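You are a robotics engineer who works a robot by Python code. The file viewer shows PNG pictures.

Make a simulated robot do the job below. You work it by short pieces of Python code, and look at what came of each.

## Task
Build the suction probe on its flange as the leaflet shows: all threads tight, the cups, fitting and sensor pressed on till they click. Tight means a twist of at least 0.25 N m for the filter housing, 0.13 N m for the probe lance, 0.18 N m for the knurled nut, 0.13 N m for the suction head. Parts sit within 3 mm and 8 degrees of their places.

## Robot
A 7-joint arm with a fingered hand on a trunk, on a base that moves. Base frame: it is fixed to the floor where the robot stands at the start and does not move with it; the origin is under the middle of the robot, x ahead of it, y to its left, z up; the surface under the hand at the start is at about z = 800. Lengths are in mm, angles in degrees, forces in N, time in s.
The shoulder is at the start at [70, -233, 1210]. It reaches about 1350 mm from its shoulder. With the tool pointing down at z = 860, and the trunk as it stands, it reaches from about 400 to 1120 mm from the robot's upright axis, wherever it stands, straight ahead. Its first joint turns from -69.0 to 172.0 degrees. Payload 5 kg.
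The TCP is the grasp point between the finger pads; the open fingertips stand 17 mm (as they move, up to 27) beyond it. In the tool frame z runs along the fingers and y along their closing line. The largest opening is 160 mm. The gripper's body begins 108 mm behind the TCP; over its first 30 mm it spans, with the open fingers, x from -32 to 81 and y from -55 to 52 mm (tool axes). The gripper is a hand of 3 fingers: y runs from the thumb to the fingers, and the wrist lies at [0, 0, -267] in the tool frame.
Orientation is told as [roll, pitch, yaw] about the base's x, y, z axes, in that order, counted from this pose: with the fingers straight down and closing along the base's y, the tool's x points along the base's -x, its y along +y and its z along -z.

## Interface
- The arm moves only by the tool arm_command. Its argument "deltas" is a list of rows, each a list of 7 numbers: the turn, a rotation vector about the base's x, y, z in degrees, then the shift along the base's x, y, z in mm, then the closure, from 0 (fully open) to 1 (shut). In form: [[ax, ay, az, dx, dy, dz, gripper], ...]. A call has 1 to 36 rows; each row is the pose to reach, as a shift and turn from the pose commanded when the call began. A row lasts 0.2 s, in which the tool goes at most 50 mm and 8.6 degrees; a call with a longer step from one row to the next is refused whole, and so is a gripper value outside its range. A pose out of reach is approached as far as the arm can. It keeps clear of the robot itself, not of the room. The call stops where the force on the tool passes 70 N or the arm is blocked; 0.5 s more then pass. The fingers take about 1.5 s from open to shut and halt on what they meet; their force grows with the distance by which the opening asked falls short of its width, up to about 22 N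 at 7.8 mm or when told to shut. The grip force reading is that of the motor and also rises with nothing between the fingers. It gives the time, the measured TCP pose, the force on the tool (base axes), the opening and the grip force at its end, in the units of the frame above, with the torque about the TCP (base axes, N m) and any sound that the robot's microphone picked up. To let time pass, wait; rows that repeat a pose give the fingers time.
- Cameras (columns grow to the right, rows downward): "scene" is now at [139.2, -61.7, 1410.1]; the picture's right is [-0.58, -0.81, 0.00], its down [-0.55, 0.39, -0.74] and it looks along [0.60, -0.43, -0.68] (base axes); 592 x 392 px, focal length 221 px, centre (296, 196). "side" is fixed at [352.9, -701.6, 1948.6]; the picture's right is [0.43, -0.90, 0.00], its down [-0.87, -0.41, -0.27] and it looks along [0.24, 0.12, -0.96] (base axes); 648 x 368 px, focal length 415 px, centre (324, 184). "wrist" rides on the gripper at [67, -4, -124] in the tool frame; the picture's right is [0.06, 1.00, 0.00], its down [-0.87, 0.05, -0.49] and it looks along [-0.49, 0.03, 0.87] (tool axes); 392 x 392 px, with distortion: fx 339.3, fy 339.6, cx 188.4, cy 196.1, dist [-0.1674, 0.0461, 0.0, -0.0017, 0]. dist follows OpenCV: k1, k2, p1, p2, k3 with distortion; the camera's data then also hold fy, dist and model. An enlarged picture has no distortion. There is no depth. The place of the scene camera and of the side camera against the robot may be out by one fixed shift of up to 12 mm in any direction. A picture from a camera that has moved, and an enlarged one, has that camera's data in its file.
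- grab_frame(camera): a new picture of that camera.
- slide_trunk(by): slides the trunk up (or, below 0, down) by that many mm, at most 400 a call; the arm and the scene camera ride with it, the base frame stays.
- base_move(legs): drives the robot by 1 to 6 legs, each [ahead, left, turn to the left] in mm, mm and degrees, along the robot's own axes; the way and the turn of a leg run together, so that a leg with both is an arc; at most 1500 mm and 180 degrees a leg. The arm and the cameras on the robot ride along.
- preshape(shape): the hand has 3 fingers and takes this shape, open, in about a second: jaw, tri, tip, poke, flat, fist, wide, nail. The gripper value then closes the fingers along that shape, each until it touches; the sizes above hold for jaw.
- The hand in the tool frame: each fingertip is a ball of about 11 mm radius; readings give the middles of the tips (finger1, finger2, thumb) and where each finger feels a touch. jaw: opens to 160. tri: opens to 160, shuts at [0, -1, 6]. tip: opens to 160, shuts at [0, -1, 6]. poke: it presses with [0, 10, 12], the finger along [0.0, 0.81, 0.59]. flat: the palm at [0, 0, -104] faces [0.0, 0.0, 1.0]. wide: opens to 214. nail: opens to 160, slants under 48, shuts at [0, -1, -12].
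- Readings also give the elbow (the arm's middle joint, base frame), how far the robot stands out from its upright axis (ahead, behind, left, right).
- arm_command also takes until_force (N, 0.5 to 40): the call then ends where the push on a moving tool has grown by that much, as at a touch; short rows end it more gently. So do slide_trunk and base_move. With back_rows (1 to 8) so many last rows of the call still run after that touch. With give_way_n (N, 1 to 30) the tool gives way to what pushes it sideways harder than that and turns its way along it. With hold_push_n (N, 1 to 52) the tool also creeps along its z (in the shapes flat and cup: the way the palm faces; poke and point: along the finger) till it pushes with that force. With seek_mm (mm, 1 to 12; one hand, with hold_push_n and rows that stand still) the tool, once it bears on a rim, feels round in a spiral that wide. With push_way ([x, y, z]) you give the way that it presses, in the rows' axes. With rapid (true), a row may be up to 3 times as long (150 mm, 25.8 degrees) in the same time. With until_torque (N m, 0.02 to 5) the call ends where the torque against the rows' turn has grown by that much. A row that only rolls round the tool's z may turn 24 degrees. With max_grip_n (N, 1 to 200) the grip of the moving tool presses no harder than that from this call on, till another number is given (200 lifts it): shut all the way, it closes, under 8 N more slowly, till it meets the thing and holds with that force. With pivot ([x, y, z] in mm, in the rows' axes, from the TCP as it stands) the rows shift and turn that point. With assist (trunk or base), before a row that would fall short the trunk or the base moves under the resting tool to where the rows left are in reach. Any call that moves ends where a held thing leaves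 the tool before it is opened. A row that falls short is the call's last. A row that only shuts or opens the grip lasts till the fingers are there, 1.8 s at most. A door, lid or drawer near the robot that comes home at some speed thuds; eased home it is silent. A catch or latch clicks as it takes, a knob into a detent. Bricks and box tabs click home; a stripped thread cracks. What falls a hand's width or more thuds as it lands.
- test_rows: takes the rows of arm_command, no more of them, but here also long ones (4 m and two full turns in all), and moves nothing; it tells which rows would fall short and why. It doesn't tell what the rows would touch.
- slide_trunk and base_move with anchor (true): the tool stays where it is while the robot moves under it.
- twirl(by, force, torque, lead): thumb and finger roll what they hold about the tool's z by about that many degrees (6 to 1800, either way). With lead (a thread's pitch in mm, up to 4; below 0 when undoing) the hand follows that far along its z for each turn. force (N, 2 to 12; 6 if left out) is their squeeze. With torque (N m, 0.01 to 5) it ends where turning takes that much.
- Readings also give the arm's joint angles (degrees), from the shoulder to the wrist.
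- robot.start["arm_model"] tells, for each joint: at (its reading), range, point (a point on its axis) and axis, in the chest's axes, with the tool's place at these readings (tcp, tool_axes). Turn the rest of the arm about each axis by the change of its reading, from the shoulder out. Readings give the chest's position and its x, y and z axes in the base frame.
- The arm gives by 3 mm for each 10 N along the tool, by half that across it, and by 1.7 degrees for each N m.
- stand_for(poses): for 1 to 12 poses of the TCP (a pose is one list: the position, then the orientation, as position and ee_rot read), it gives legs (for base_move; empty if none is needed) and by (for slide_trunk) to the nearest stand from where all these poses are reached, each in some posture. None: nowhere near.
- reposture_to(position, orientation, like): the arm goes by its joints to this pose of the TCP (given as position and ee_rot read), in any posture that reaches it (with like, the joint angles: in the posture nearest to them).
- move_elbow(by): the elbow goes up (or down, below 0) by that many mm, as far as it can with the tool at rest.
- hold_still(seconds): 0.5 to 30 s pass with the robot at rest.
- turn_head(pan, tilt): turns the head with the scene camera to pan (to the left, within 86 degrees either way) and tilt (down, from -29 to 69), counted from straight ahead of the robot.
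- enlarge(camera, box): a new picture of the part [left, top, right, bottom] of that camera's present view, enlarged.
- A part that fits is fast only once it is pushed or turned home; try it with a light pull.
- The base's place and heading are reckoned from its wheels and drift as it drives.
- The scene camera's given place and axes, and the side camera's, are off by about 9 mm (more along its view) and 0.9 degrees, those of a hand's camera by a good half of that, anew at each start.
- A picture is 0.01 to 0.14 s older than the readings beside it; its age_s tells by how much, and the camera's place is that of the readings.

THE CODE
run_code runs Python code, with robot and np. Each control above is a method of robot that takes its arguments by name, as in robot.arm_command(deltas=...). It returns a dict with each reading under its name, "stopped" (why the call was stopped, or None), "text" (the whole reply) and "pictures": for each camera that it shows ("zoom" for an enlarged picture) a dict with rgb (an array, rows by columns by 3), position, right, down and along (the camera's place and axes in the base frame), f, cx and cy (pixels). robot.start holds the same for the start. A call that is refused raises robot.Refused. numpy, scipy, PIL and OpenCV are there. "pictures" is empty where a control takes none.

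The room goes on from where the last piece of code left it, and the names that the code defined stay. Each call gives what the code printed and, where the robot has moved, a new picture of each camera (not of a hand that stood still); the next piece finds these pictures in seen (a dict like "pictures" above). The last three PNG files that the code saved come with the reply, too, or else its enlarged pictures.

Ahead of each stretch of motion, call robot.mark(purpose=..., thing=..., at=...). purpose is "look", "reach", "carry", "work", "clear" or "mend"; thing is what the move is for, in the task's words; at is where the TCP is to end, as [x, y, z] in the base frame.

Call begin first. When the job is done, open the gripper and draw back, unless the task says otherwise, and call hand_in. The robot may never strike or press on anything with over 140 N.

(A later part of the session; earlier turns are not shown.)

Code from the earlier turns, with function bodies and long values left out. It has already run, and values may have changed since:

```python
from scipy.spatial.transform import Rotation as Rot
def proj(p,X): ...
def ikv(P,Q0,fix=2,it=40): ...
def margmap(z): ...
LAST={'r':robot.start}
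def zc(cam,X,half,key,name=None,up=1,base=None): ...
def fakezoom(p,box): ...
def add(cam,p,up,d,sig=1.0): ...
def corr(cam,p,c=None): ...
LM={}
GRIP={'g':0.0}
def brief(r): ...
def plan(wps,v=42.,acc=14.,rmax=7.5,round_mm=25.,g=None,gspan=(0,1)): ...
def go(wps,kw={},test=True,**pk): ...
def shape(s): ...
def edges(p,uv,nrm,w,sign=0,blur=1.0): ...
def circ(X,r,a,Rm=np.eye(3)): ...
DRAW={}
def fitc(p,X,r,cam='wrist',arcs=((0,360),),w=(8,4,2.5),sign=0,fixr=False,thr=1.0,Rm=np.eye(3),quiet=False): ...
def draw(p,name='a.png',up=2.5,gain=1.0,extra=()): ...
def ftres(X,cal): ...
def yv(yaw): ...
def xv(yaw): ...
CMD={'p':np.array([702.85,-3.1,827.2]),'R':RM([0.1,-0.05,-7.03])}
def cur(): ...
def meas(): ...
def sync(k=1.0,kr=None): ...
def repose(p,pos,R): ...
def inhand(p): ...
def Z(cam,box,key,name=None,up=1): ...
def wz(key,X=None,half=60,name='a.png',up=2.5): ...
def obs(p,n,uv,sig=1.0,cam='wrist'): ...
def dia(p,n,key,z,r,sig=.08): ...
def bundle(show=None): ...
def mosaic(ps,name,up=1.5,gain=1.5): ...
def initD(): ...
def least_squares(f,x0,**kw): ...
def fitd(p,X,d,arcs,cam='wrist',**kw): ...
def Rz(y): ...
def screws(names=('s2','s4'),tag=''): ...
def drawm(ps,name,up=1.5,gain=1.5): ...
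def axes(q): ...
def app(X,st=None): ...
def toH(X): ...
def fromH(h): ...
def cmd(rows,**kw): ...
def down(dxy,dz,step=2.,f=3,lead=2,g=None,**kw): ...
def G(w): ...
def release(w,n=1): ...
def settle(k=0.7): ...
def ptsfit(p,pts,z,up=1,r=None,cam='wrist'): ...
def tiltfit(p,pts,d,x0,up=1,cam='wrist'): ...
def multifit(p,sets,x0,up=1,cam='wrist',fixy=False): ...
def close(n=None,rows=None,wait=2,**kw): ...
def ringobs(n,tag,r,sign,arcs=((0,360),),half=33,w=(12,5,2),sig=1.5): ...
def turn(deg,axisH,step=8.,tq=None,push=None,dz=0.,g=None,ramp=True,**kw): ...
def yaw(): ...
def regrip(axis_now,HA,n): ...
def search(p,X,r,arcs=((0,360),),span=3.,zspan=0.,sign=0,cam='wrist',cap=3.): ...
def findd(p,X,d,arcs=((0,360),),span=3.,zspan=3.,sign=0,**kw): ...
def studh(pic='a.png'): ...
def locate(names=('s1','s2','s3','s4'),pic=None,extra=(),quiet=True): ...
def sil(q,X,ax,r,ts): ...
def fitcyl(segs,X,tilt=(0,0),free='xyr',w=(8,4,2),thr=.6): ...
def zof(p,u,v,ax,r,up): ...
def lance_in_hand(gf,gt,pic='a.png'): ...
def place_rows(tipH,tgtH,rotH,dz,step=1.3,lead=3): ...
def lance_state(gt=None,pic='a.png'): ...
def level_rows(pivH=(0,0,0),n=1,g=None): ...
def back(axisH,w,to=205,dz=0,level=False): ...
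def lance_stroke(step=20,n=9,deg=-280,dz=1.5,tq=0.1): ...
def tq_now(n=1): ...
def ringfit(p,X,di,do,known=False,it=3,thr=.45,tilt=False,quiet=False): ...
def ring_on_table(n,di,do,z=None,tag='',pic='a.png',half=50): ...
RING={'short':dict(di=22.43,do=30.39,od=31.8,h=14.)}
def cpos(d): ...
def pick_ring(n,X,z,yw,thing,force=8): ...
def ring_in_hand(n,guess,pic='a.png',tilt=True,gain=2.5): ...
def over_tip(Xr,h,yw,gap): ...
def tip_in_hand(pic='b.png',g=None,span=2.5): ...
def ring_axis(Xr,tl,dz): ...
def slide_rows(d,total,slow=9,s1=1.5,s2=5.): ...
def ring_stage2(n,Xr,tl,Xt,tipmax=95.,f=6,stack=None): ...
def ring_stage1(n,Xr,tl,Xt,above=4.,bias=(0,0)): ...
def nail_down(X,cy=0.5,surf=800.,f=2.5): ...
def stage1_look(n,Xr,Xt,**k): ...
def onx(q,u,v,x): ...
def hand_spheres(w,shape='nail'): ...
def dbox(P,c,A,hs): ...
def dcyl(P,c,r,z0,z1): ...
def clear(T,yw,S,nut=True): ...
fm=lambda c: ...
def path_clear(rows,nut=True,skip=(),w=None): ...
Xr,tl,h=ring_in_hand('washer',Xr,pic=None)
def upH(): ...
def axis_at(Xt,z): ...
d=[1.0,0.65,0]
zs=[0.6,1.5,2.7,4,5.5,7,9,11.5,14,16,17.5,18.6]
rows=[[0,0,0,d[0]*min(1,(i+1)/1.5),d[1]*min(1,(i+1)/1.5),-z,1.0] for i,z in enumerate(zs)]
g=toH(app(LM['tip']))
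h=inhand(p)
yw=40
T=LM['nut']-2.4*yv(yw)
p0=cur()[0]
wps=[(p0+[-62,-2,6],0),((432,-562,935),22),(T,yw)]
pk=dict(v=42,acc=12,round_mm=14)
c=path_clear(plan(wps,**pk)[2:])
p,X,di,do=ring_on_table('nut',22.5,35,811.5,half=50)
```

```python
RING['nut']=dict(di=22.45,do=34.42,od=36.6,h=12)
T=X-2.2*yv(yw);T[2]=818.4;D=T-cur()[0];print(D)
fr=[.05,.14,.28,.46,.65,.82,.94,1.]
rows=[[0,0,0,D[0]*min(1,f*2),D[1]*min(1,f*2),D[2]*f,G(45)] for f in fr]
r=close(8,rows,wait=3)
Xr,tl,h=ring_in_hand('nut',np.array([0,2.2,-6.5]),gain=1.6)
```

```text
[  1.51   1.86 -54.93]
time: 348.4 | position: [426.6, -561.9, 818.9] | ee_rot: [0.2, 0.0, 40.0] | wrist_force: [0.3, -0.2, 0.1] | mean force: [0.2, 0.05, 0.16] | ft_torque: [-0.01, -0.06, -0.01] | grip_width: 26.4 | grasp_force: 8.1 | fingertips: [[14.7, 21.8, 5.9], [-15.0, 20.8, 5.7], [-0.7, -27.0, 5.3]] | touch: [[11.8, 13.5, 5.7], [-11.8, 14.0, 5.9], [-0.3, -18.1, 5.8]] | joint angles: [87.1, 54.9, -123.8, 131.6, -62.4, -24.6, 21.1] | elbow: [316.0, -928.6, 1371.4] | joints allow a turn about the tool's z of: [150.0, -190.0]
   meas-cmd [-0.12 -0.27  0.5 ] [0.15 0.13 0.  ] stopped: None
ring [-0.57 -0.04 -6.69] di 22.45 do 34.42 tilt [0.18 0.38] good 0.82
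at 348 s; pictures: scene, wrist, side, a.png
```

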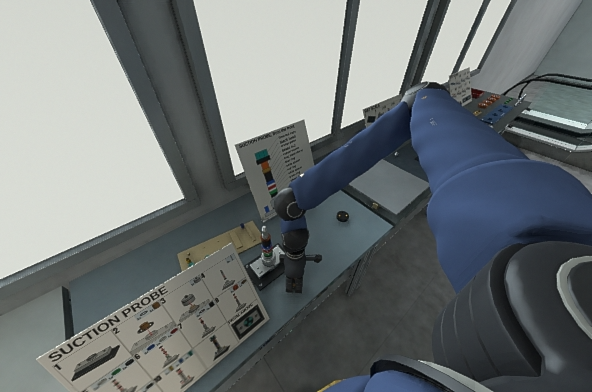

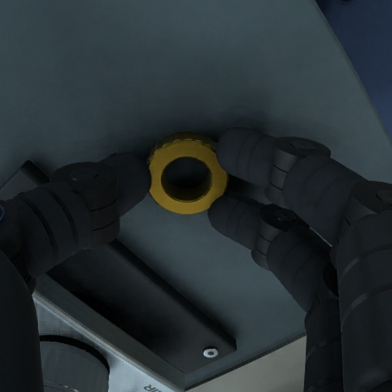

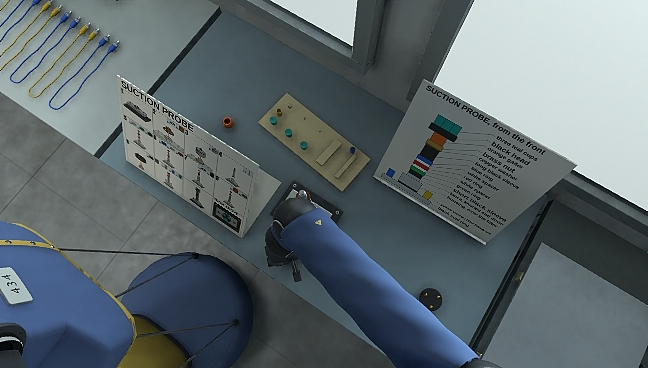

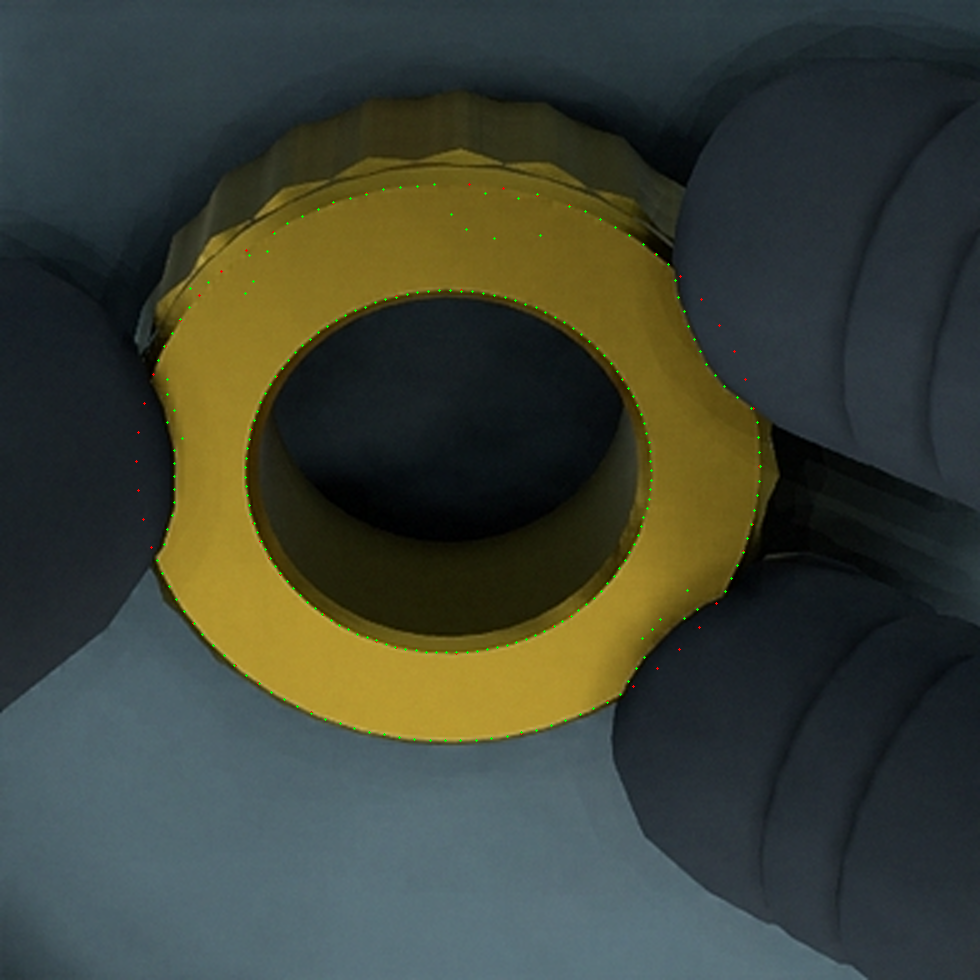

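```python
T=over_tip(Xr,12,205,7);p0=cur()[0]
wps=[(p0+[0,0,40],44),((424,-572,950),90),((430,-575,1070),150),((480,-560,1092),185),((538,-546,1086),203),(T,205)]
pk=dict(v=44,acc=11,rmax=8.3,round_mm=16)
rows=plan(wps,**pk);c=path_clear(rows,w=26,nut=False);print(len(rows),c)
robot.mark(purpose='carry',thing='knurled nut',at=T.tolist())
r=go(wps,**pk)
settle();locate()
Xr,tl,h=ring_in_hand('nut',Xr,pic=None);draw(h,'a.png',2,1.6)
Xt,Xd=tip_in_hand()
```

```text
24 {'plate': (27.4, [427.0, -562.0, 824.0], 41), 'block': (30.1, [427.0, -562.0, 824.0], 41), 'leaf': (58.3, [543.0, -545.0, 1063.0], 205), 'lbase': (94.9, [427.0, -562.0, 824.0], 41), 'lance': (12.6, [426.0, -573.0, 982.0], 106)}
time: 353.8 | position: [545.2, -545.9, 1064.9] | ee_rot: [-0.1, -0.2, -155.1] | wrist_force: [-0.8, -1.0, -0.2] | ft_torque: [-0.01, 0.01, 0.02] | grip_width: 26.5 | grasp_force: 8.1 | fingertips: [[14.7, 21.8, 5.9], [-15.0, 20.8, 5.7], [-0.7, -27.0, 5.3]] | touch: [[11.5, 14.6, 6.1], [-10.9, 14.1, 6.1], [0.2, -17.6, 5.8]] | joint angles: [116.1, 48.6, -121.4, 131.3, -70.8, 5.4, -136.0] | elbow: [343.5, -891.0, 1567.0] | joints allow a turn about the tool's z of: [310.0, -30.0]
   meas-cmd [ 1.74 -1.14  1.84] [ 0.01  0.22 -0.1 ] stopped: None
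settle [ 0.77 -1.43  2.27] -> [ 544.   -545.76 1064.65]
station [ 0.57 -0.03  0.13 -0.    0.03 -0.  ] ['s2', 's3'] res 0.14148493316785485
ring [-0.47 -0.05 -6.84] di 22.45 do 34.42 tilt [-0.29  0.14] good 0.54
tip: screws [ -0.51  -1.84 -27.15] circle at that z [  0.64  -2.7  -27.15] by its size [  0.74  -2.7  -27.37]
at 354 s; pictures: scene, wrist, side, a.png, b.png
```

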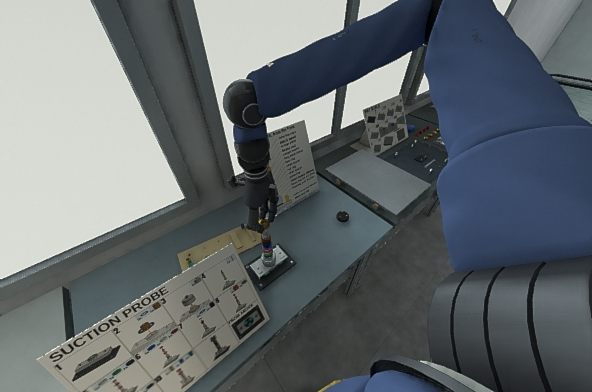

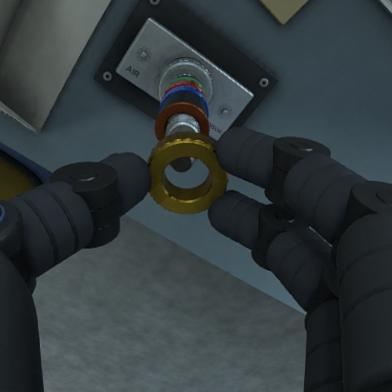

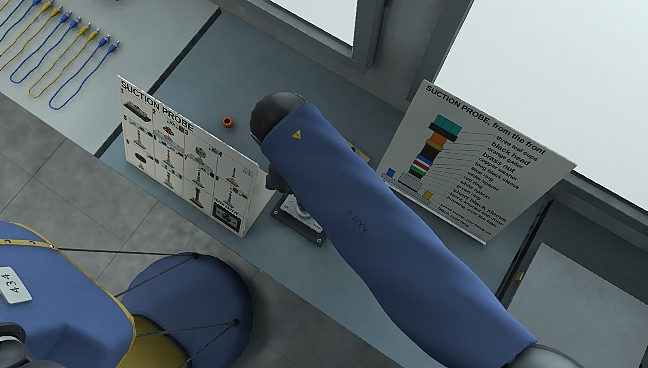

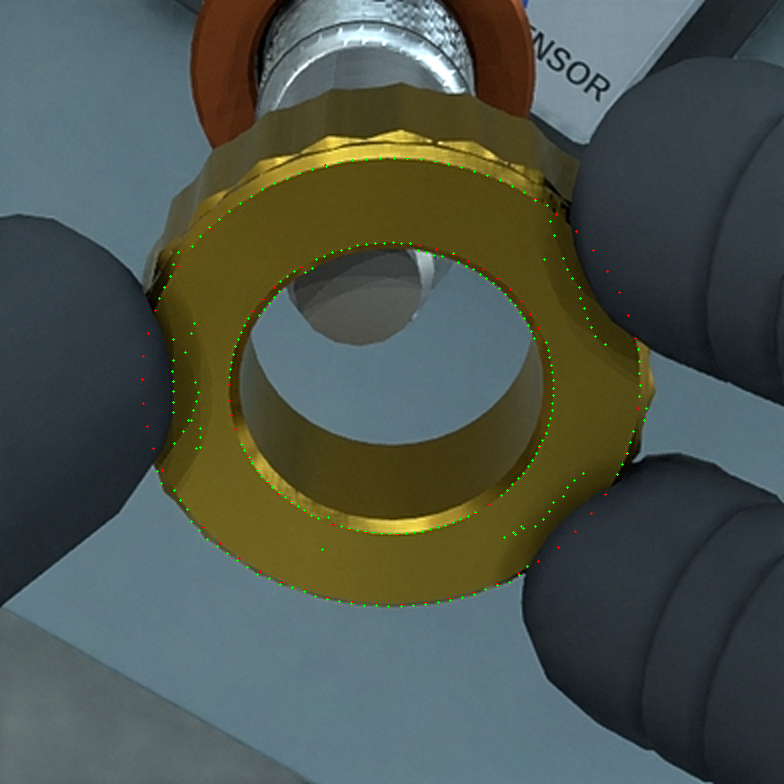

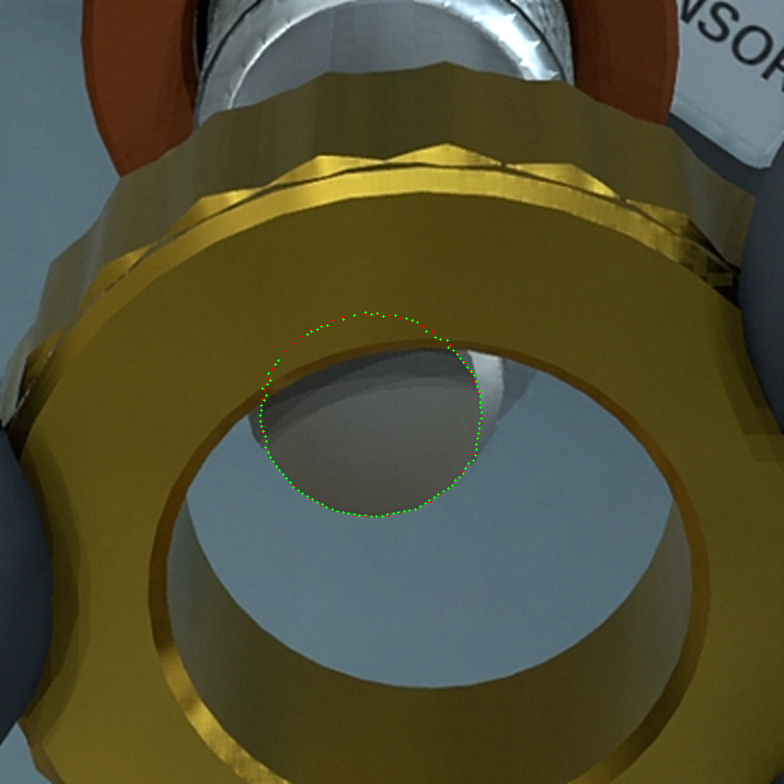

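```python
Xt,Xd=stage1_look('nut',Xr,(Xt+Xd)/2,bias=(0.4,-0.6))
```

```text
shift [-1.62  1.39  0.  ] down 40.42281793140965
time: 356.3 | position: [543.0, -544.9, 1023.2] | ee_rot: [-0.1, -0.2, -155.1] | wrist_force: [-0.4, -0.3, -1.0] | ft_torque: [-0.04, -0.01, -0.01] | grip_width: 26.5 | grasp_force: 8.4 | fingertips: [[14.7, 21.8, 5.9], [-15.0, 20.8, 5.7], [-0.7, -27.0, 5.3]] | touch: [[11.9, 13.3, 5.0], [-11.0, 14.6, 6.0], [0.2, -17.7, 6.2]] | joint angles: [112.3, 48.1, -123.0, 130.6, -68.6, 1.0, -136.5] | elbow: [354.1, -889.1, 1544.2] | joints allow a turn about the tool's z of: [310.0, -30.0]
   meas-cmd [ 0.62 -0.52 -1.03] [ 0.01  0.22 -0.1 ] stopped: None
settle [ 0.43 -1.05 -1.31] -> [ 542.68 -545.11 1023.32]
station [-0.02  0.15 -0.43 -0.   -0.    0.01] ['s2', 's3'] res 0.1653656441426392
tip: screws [-0.31 -0.04 13.61] circle at that z [-0.22 -0.75 13.61] by its size [-0.35 -0.75 13.82]
at 356 s; pictures: scene, wrist, side, b.png, a.png
```

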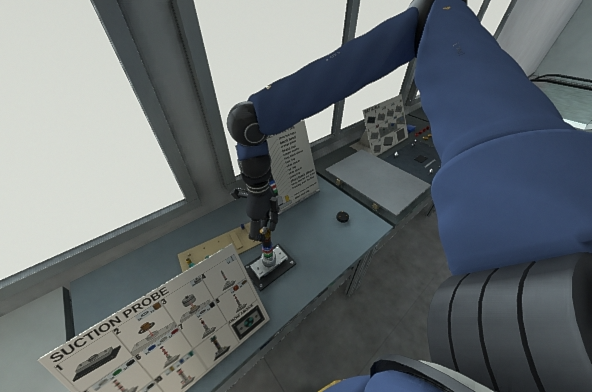

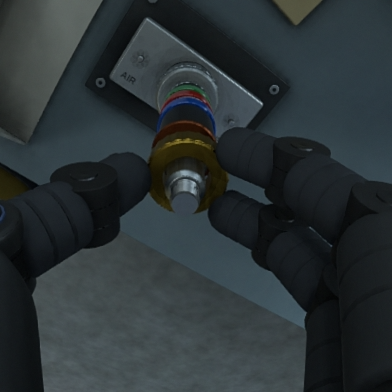

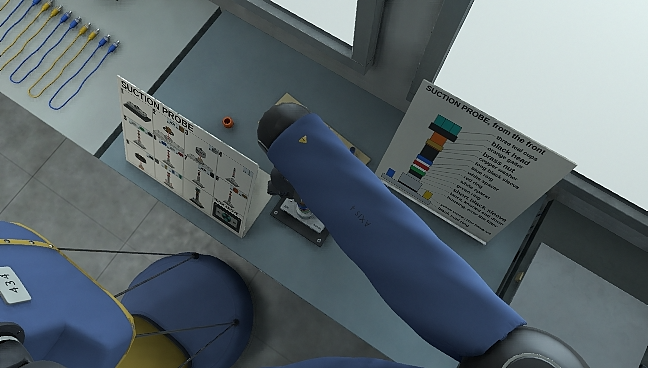

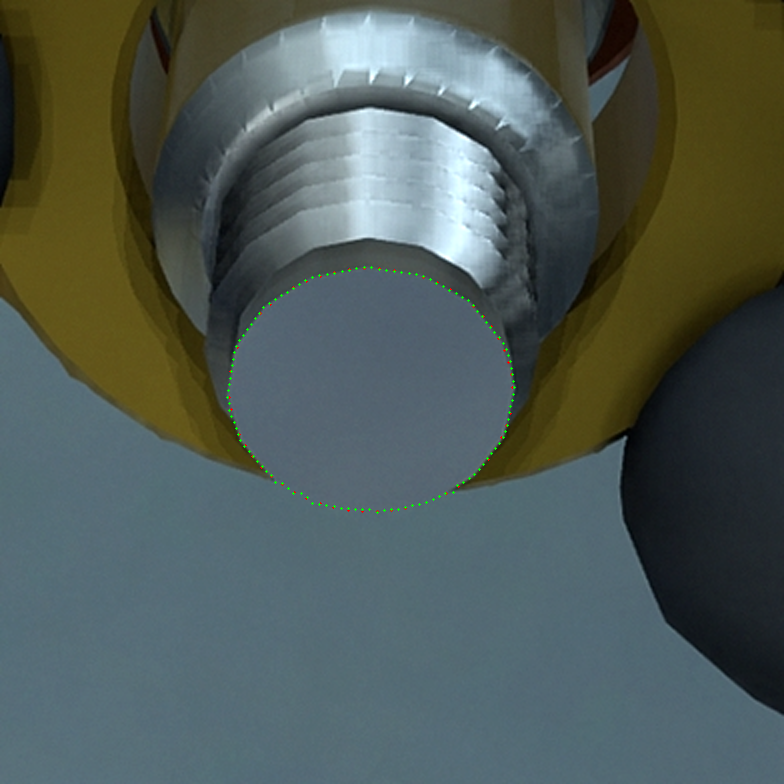

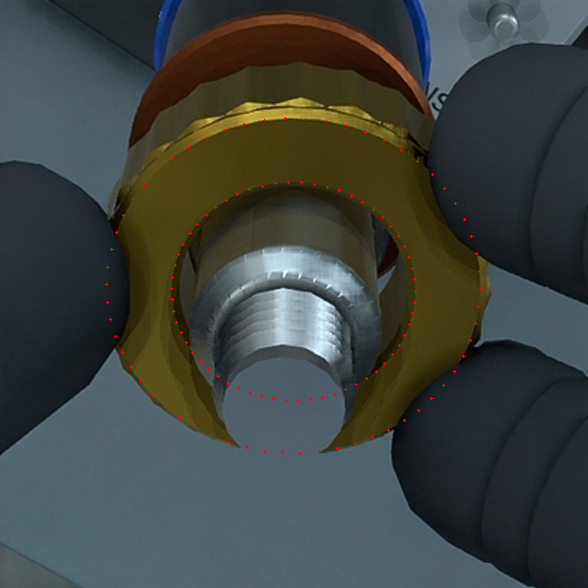

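```python
Xt=(Xt+Xd)/2;dH=axis_at(Xt,Xt[2]-35)-Xr;d=fromH([dH[0],dH[1],0])-cur()[0];print(d)
r=down(d[:2],17,step=1.2,f=3)
settle();locate();g=toH(app(LM['tip']));g[:2]=Xr[:2]
Xt,Xd=tip_in_hand(g=g,pic=None)
Xr2,tl,h=ring_in_hand('nut',Xr,pic=None);draw(h,'a.png',2,1.6)
print('nut bottom below tip',Xd[2]-(Xr2[2]-12))
```

```text
[-0.32  0.63  0.  ]
time: 358.6 | position: [543.2, -544.0, 1014.6] | ee_rot: [0.0, -0.2, -155.1] | wrist_force: [0.4, -3.0, -1.6] | ft_torque: [-0.03, -0.01, 0.0] | grip_width: 26.5 | grasp_force: 7.9 | fingertips: [[14.7, 21.8, 5.9], [-14.8, 22.1, 6.0], [0.2, -25.8, 4.1]] | touch: [[11.2, 15.2, 5.8], [-11.4, 13.9, 6.2], [0.2, -16.6, 5.3]] | joint angles: [111.3, 47.7, -123.1, 130.4, -68.3, 0.0, -136.4] | elbow: [361.3, -887.6, 1534.2] | joints allow a turn about the tool's z of: [310.0, -30.0] | stopped in row 9: the force on the tool changed by as much as was asked; the commanded pose now lies on the row's line, as far along as the tool got
   meas-cmd [0.84 0.48 8.28] [-0.08  0.18 -0.1 ] stopped: stopped in row 9: the force on the tool changed by as much as was asked; the commanded pose now lies on the row's line, as far along as the tool got
settle [0.54 0.66 0.33] -> [ 542.74 -544.02 1014.83]
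station [-0.14  0.   -0.13  0.   -0.01  0.01] ['s2', 's3'] res 0.08774173973733923
tip: screws [-0.47 -0.05 22.42] circle at that z [ 0.16  0.45 22.42] by its size [ 0.2   0.45 22.37]
ring [-0.54  0.46 -6.28] di 22.45 do 34.42 tilt [-0.99  0.34] good 0.35
nut bottom below tip 40.6412443549991
at 359 s; pictures: scene, wrist, side, a.png
```

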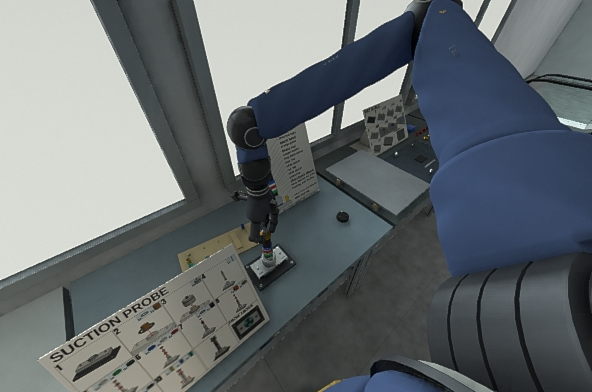

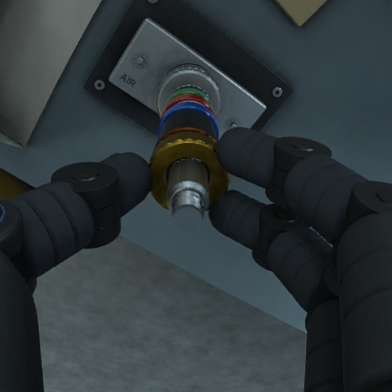

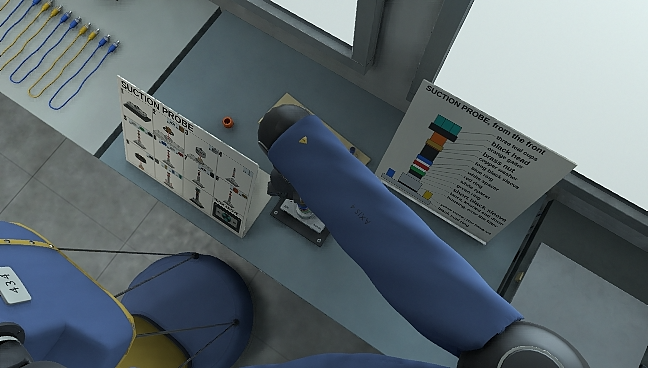

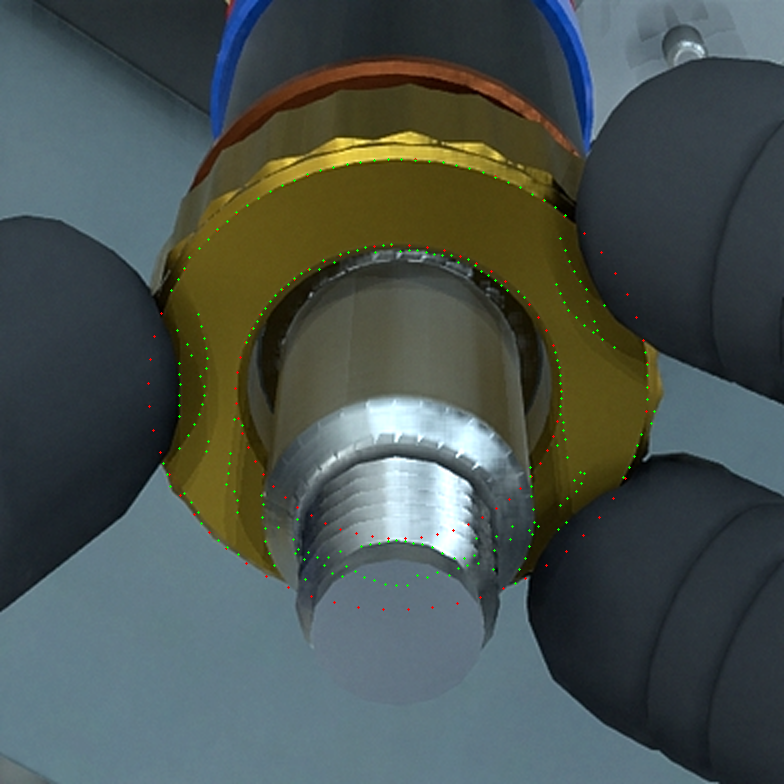

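```python
def turn(deg,axisH,step=8.,tq=None,push=None,dz=0.,g=None,ramp=True,dxy=(0,0),**kw):
    """turn the hand by deg about the upright line through axisH (hand frame)"""
    n=int(np.ceil(abs(deg)/step))+(1 if ramp else 0);g=GRIP['g'] if g is None else g
    w=np.ones(n)
    if ramp and n>2: w[0]=w[-1]=.5
    an=np.cumsum(w)/w.sum()*deg;pv=fromH([axisH[0],axisH[1],0])-cur()[0];pv[2]=0
    rows=[[0,0,float(a),float(dxy[0]),float(dxy[1]),float(dz*a/deg),g] for a in an]
    if tq: kw['until_torque']=tq
    if push: kw['hold_push_n']=push
    p0,Rc=cur();ax=p0+pv+np.r_[dxy,0]
    r=robot.arm_command(deltas=np.round(rows,4).tolist(),pivot=np.round(pv,3).tolist(),**kw);GRIP['g']=g;brief(r)
    p,R=meas();a=deg
    if r['stopped']:
        a=np.degrees(Rot.from_matrix(R@(Rz(deg)@Rc).T).as_rotvec())[2]+deg
        if deg<0 and a>20: a-=360
        if deg<0 and a<deg-20: a+=360
    CMD['R']=Rz(a)@Rc;CMD['p']=ax-Rz(a)@pv;CMD['p'][2]=p[2] if (push or r['stopped']) else p0[2]+dz
    print('   turned',round(a,1),'meas-cmd',p-CMD['p'],np.degrees(Rot.from_matrix(R@CMD['R'].T).as_rotvec()))
    return r
robot.mark(purpose='work',thing='knurled nut',at=(cur()[0]-[0,0,8]).tolist())
HA=np.array([-0.3,0.0])
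r=turn(-280,HA,step=18,tq=0.1,push=2,dxy=(-0.2,-0.6))
def nutlook(pic='a.png'):
    settle();g=np.array([Xr[0],Xr[1],LM['tip'][2]-cur()[0][2]])
    Xt,Xd=tip_in_hand(g=g,pic=None);DRAW.clear()
    Xn,tl,h=ring_in_hand('nut',Xr,pic=None);draw(h,pic,1.8,1.6)
    print('nut bottom below tip',Xd[2]-(Xn[2]-12));return Xt,Xd,Xn,tl
Xt,Xd,Xn,tl=nutlook()
```

```text
time: 363.2 | position: [543.0, -543.4, 1013.5] | ee_rot: [-0.2, -0.4, -75.3] | wrist_force: [1.8, -1.7, 1.6] | ft_torque: [-0.03, -0.02, 0.06] | grip_width: 26.8 | grasp_force: 7.8 | fingertips: [[14.7, 21.2, 5.1], [-15.1, 21.2, 6.4], [-0.1, -27.1, 5.1]] | touch: [[11.1, 14.5, 6.0], [-10.7, 13.6, 6.4], [-0.9, -17.0, 5.5]] | joint angles: [97.2, 51.6, -104.4, 129.8, -80.9, -2.4, 142.7] | elbow: [352.4, -906.1, 1452.0] | joints allow a turn about the tool's z of: [30.0, -310.0]
   turned -280 meas-cmd [0.11 1.38 0.  ] [-0.44  0.09 -0.3 ]
settle [ 0.52  0.78 -0.67] -> [ 543.25 -544.23 1013.03]
tip: screws [-0.47 -0.05 24.34] circle at that z [ 0.28 -0.33 24.34] by its size [ 0.55 -0.32 23.94]
ring [-0.22 -0.21 -6.39] di 22.45 do 34.42 tilt [ 0.19 -0.28] good 0.48
nut bottom below tip 42.32278318842239
at 363 s; pictures: scene, wrist, side, a.png
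```

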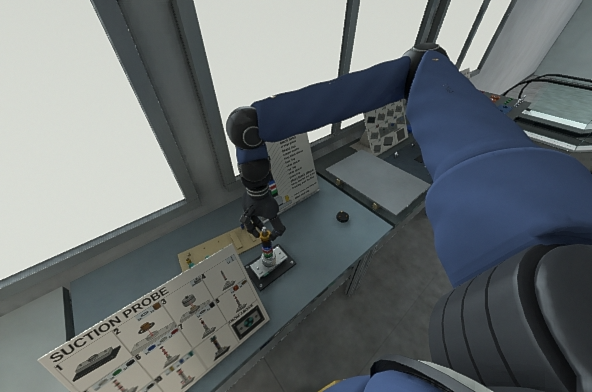

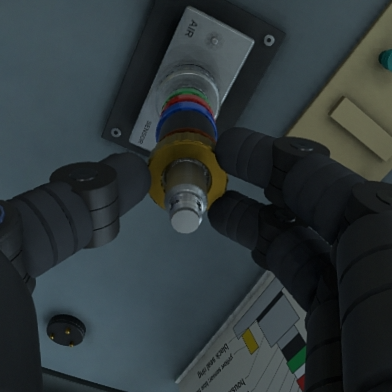

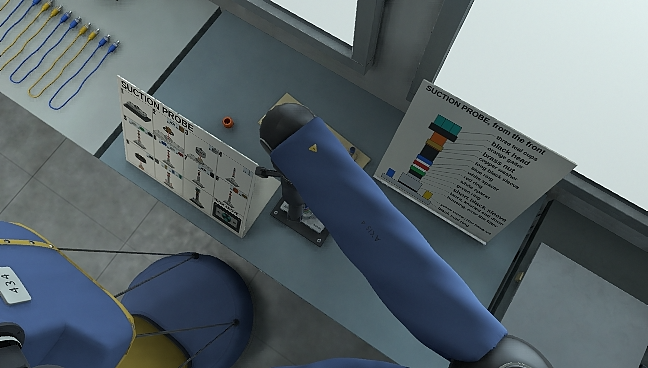

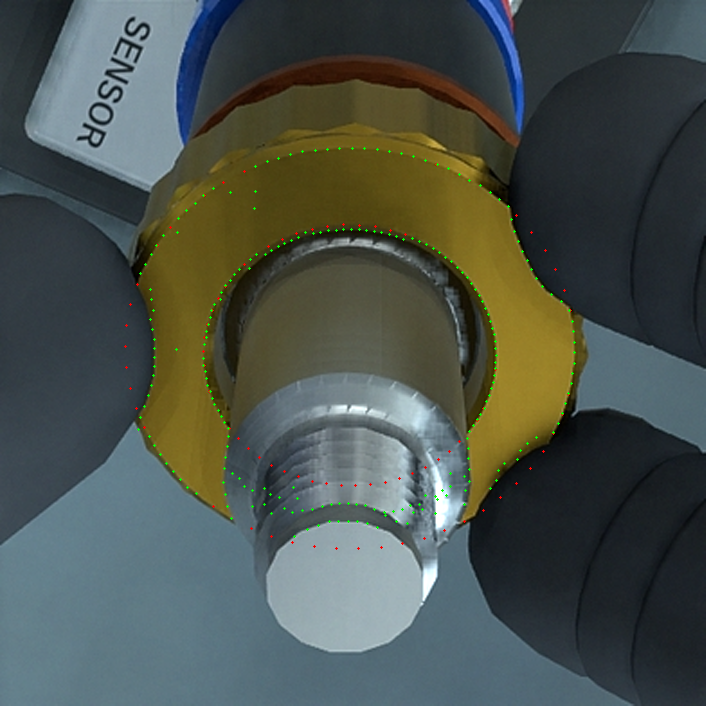

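```python
r=back(Xn[:2],46,dz=-4.4)
Xr=np.array([-0.3,0,-2.]);Xt,Xd,Xn,tl=nutlook()
```

```text
time: 364.4 | position: [542.6, -543.1, 1013.2] | ee_rot: [-0.2, -0.1, -75.2] | wrist_force: [-0.4, -0.3, 0.0] | mean force: [0.59, -0.73, 0.58] | ft_torque: [0.02, -0.02, -0.01] | grip_width: 44.8 | grasp_force: 0.0 | fingertips: [[14.5, 32.2, 5.8], [-14.7, 33.4, 6.3], [0.2, -34.7, 5.0]] | joint angles: [97.2, 51.6, -104.4, 129.8, -80.9, -2.4, 142.5] | elbow: [348.4, -912.3, 1449.2] | joints allow a turn about the tool's z of: [30.0, -310.0]
   meas-cmd [-0.65  1.13  0.17] [-0.15  0.17 -0.2 ] stopped: None
time: 368.0 | position: [543.9, -543.4, 1006.5] | ee_rot: [-0.2, -0.4, -155.0] | wrist_force: [0.2, 0.4, -1.3] | ft_torque: [0.01, 0.0, -0.02] | grip_width: 45.2 | grasp_force: 0.1 | fingertips: [[14.5, 32.2, 5.8], [-14.7, 33.4, 6.3], [0.2, -34.7, 5.0]] | joint angles: [109.6, 48.2, -121.9, 129.8, -69.0, -0.4, -137.2] | elbow: [359.9, -893.3, 1526.2] | joints allow a turn about the tool's z of: [310.0, -30.0]
   turned 280.0 meas-cmd [ 1.01  0.96 -2.13] [ 0.01  0.45 -0.  ]
settle [ 0.06  0.46 -1.15] -> [ 542.93 -544.03 1007.82]
tip: screws [-0.3   0.   29.55] circle at that z [ 0.4  -0.28 29.55] by its size [ 0.39 -0.28 29.56]
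ring [-0.44 -0.11 -0.6 ] di 22.45 do 34.42 tilt [-0.53 -0.1 ] good 0.50
nut bottom below tip 42.15861290143971
at 368 s; pictures: scene, wrist, side, a.png
```

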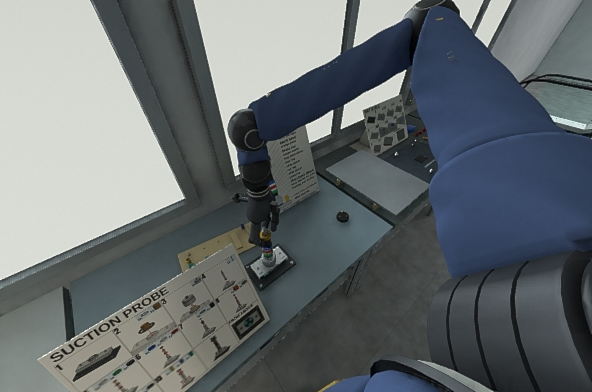

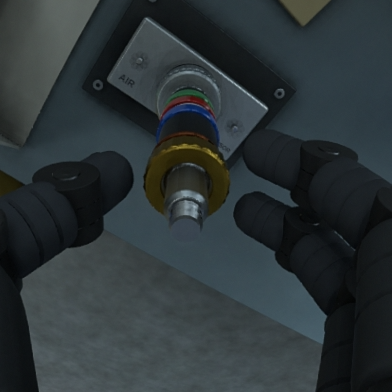

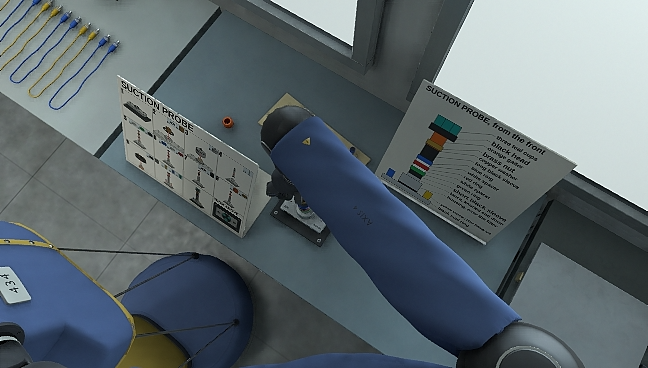

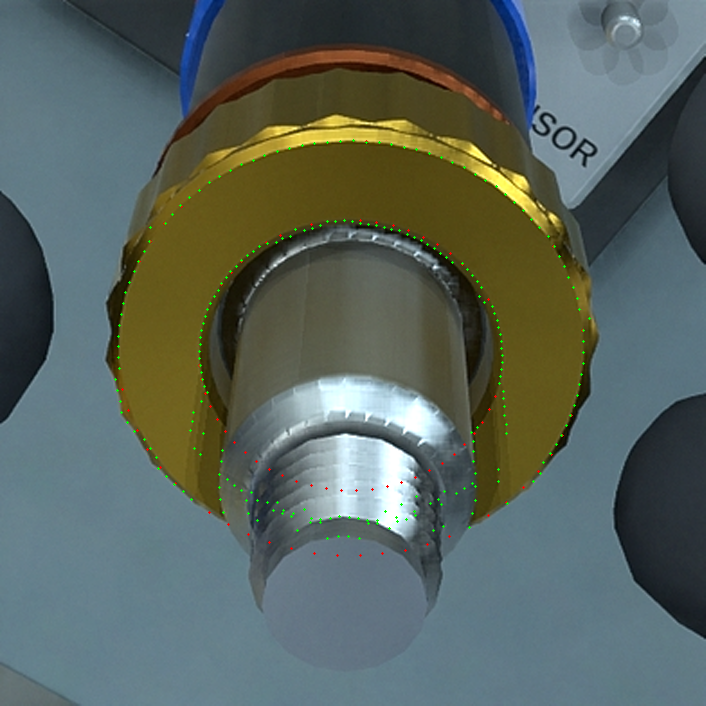

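```python
HA=np.array([0,1.5])
def stroke(Xn,top=-1.8,force=8,tq=0.1,push=2,deg=-280,step=20):
    d=fromH([Xn[0]-HA[0],Xn[1]-HA[1],0])-cur()[0];dz=float(np.clip(Xn[2]-top,-3,3))
    close(force,[[0,0,0,d[0],d[1],dz,GRIP['g']]],wait=2)
    return turn(deg,HA,step=step,tq=tq,push=push)
r=stroke(np.array([-0.1,-0.2,Xn[2]]))
Xr=np.array([0,1.5,-2.]);Xt,Xd,Xn,tl=nutlook()
```

```text
time: 369.5 | position: [542.8, -542.9, 1008.8] | ee_rot: [-0.2, -0.4, -155.1] | wrist_force: [-0.7, 1.0, -0.4] | mean force: [-0.13, 0.36, 0.67] | ft_torque: [0.03, 0.01, -0.01] | grip_width: 27.1 | grasp_force: 7.6 | fingertips: [[15.6, 24.3, 6.1], [-15.0, 22.8, 5.9], [-0.4, -25.4, 5.0]] | touch: [[11.1, 15.6, 5.8], [-9.0, 16.7, 5.8], [-0.4, -17.0, 4.9]] | joint angles: [109.6, 48.1, -121.8, 130.0, -69.1, -0.4, -136.9] | elbow: [363.9, -890.1, 1524.2] | joints allow a turn about the tool's z of: [310.0, -30.0]
   meas-cmd [ 0.5  -0.45 -0.22] [ 0.01  0.45 -0.1 ] stopped: None
time: 374.1 | position: [540.9, -544.7, 1006.4] | ee_rot: [0.0, -0.1, -75.0] | wrist_force: [-2.0, -2.0, 1.2] | ft_torque: [-0.01, -0.02, 0.05] | grip_width: 26.7 | grasp_force: 7.8 | fingertips: [[15.6, 24.3, 6.1], [-15.0, 22.8, 5.9], [0.4, -25.6, 5.3]] | touch: [[12.4, 16.2, 5.6], [-9.5, 16.2, 5.8], [-0.7, -15.8, 5.2]] | joint angles: [95.6, 51.9, -103.2, 129.8, -81.4, -3.3, 142.2] | elbow: [348.2, -910.9, 1437.2] | joints allow a turn about the tool's z of: [30.0, -310.0]
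   turned -280 meas-cmd [-0.58 -0.5   0.  ] [-0.1  -0.03 -0.  ]
settle [-0.15 -0.82 -0.  ] -> [ 541.38 -544.77 1006.4 ]
tip: screws [ 0.    1.5  30.97] circle at that z [-0.07  1.8  30.97] by its size [ 0.52  1.84 30.15]
ring [-0.27  1.83 -1.35] di 22.45 do 34.42 tilt [ 0.25 -0.04] good 0.55
nut bottom below tip 43.492473655727196
at 374 s; pictures: scene, wrist, side, a.png
```

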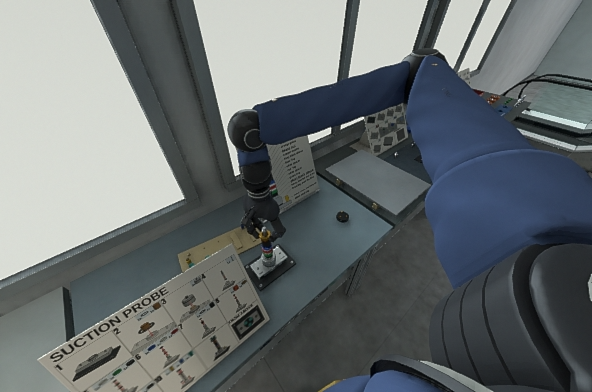

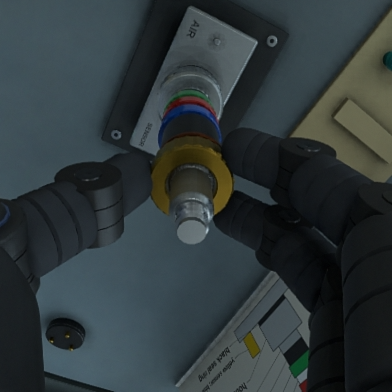

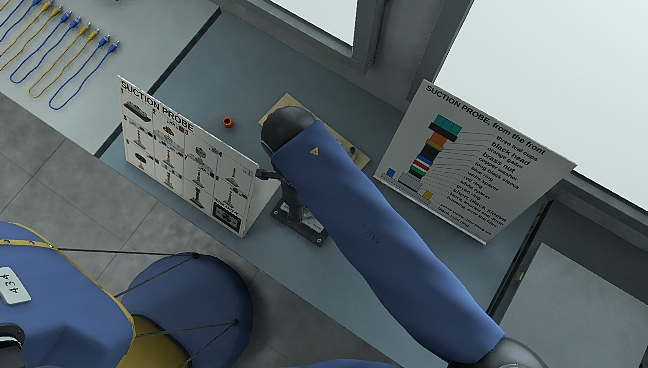

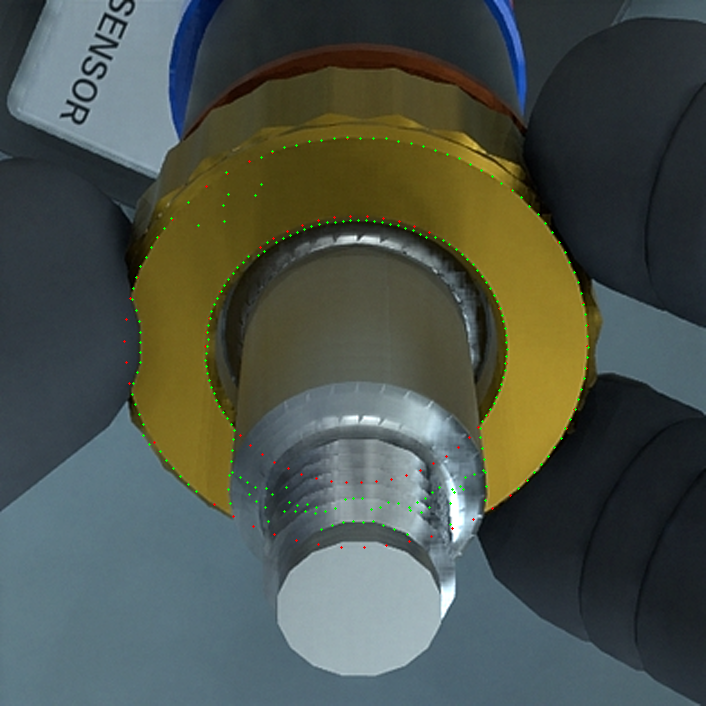

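```python
import io,contextlib
def quiet(f,*a,**k):
    with contextlib.redirect_stdout(io.StringIO()): return f(*a,**k)
def rep(tag):
    r=LAST['r'];print(tag,'t',r['time'],'pos',r['position'],'rot',r['ee_rot'],'F',r['wrist_force'],'T',r['ft_torque'],'w',r['grip_width'],'j5',r['joint angles'][4] if 'joint angles' in r else '', '|',r['stopped'])
print([k for k in LAST['r']])
for i in range(3):
    quiet(back,Xn[:2],45,dz=1.0);rep('back')
    Xt,Xd,Xn,tl=quiet(nutlook);print('  nut',Xn,'tip',Xd,'depth %.1f'%(Xd[2]-Xn[2]+12))
    assert np.abs(Xn[:2]-HA).max()<3
    r=quiet(stroke,np.r_[(Xn[:2]*2+Xd[:2])/3,Xn[2]]);rep('stroke')
    Xt,Xd,Xn,tl=quiet(nutlook);print('  nut',Xn,'tip',Xd,'depth %.1f'%(Xd[2]-Xn[2]+12),'yaw',yaw())
    if r['stopped']: break
```

```text
['stopped', 'text', 'time', 'position', 'ee_rot', 'wrist_force', 'ft_torque', 'grip_width', 'grasp_force', 'shape', 'fingertips', 'touch', 'joint angles', 'elbow', "joints allow a turn about the tool's z of", 'trunk travel left (down, up)', 'robot x, y, heading', 'stands out', 'chest position', 'chest axes', 'head pan, tilt', 'pictures']
back t 378.6 pos [542.2, -540.7, 1005.9] rot [-0.2, -0.3, -155.0] F [-0.6, 0.3, 0.9] T [0.02, -0.03, 0.01] w 44.4 j5 -70.1 | None
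  nut [ 0.1   2.42 -1.5 ] tip [ 0.93  2.34 29.96] depth 43.5
stroke t 384.4 pos [540.2, -545.9, 1005.5] rot [0.0, 0.1, -75.4] F [-0.6, -2.7, 2.0] T [-0.01, 0.01, 0.03] w 27.5 j5 -81.8 | None
  nut [-0.75  2.44 -0.17] tip [-0.35  2.47 32.83] depth 45.0 yaw -75.0
back t 389.2 pos [543.0, -542.3, 1003.9] rot [-0.2, -0.2, -155.2] F [-0.6, -0.2, -0.5] T [0.0, 0.02, 0.02] w 45.5 j5 -70.9 | None
  nut [-0.08  2.21 -0.22] tip [ 0.6   2.08 32.64] depth 44.9
stroke t 395.2 pos [541.5, -545.1, 1003.6] rot [-0.1, 0.1, -75.3] F [0.3, -0.5, 1.5] T [0.02, -0.05, 0.04] w 28.1 j5 -82.5 | None
  nut [-0.26  2.15 -0.6 ] tip [ 0.18  2.07 33.53] depth 46.1 yaw -75.0
back t 399.8 pos [543.1, -541.5, 1003.4] rot [-0.4, -0.4, -155.0] F [0.1, 0.1, 0.0] T [-0.02, -0.01, 0.02] w 44.5 j5 -71.9 | None
  nut [ 1.37  1.93 -1.41] tip [ 2.27  1.76 32.46] depth 45.9
stroke t 405.9 pos [541.7, -545.1, 1002.7] rot [-0.2, -0.3, -75.5] F [2.3, 1.9, 2.1] T [0.04, -0.08, 0.0] w 26.8 j5 -83.4 | None
  nut [-0.77  1.82 -1.13] tip [ 0.13  1.72 33.87] depth 47.0 yaw -75.0
at 406 s; pictures: scene, wrist, side, a.png
```

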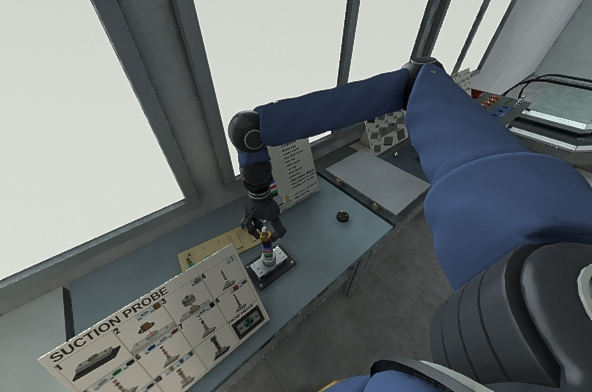

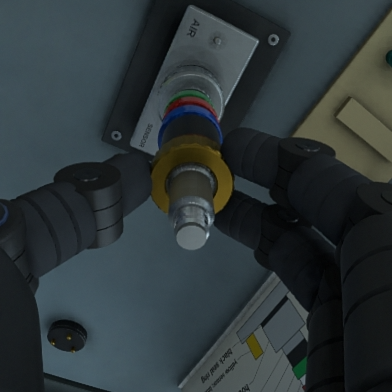

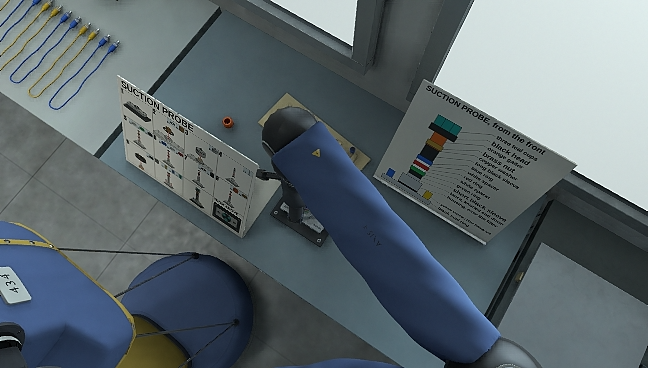

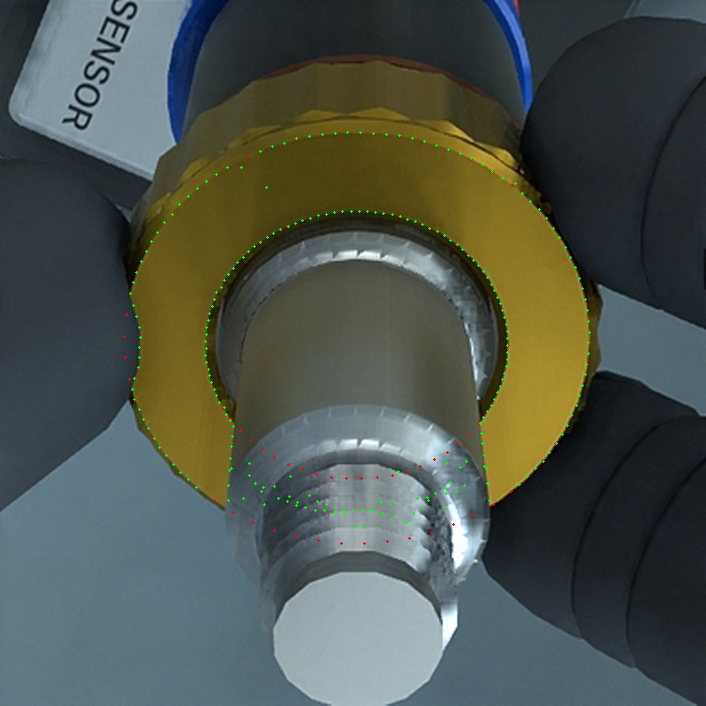

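```python
for i in range(3):
    quiet(back,Xn[:2],45,dz=1.2);rep('back')
    Xt,Xd,Xn,tl=quiet(nutlook);print('  nut',Xn,'tip',Xd,'depth %.1f'%(Xd[2]-Xn[2]+12))
    assert np.abs(Xn[:2]-HA).max()<3
    r=quiet(stroke,np.r_[(Xn[:2]*2+Xd[:2])/3,Xn[2]],top=-2.2,step=16);rep('stroke')
    Xt,Xd,Xn,tl=quiet(nutlook);print('  nut',Xn,'tip',Xd,'depth %.1f'%(Xd[2]-Xn[2]+12),'yaw',yaw())
    if r['stopped']: break
```

```text
back t 410.4 pos [541.7, -542.2, 1003.7] rot [-0.1, -0.2, -155.0] F [0.0, 0.1, -0.9] T [-0.02, -0.02, 0.04] w 45.3 j5 -72.6 | None
  nut [-1.84  1.76 -1.79] tip [-1.    1.66 33.16] depth 46.9
stroke t 414.5 pos [545.2, -544.6, 1002.1] rot [0.2, -0.4, 95.0] F [2.7, -1.6, 2.0] T [-0.05, 0.02, -0.04] w 27.0 j5 -77.5 | stopped in row 9: the torque grew by the amount asked; the commanded pose is now the measured one
  nut [-0.11  0.89 -1.05] tip [ 0.82  1.06 34.38] depth 47.4 yaw 94.99946994582751
at 414 s; pictures: scene, wrist, side, a.png
```

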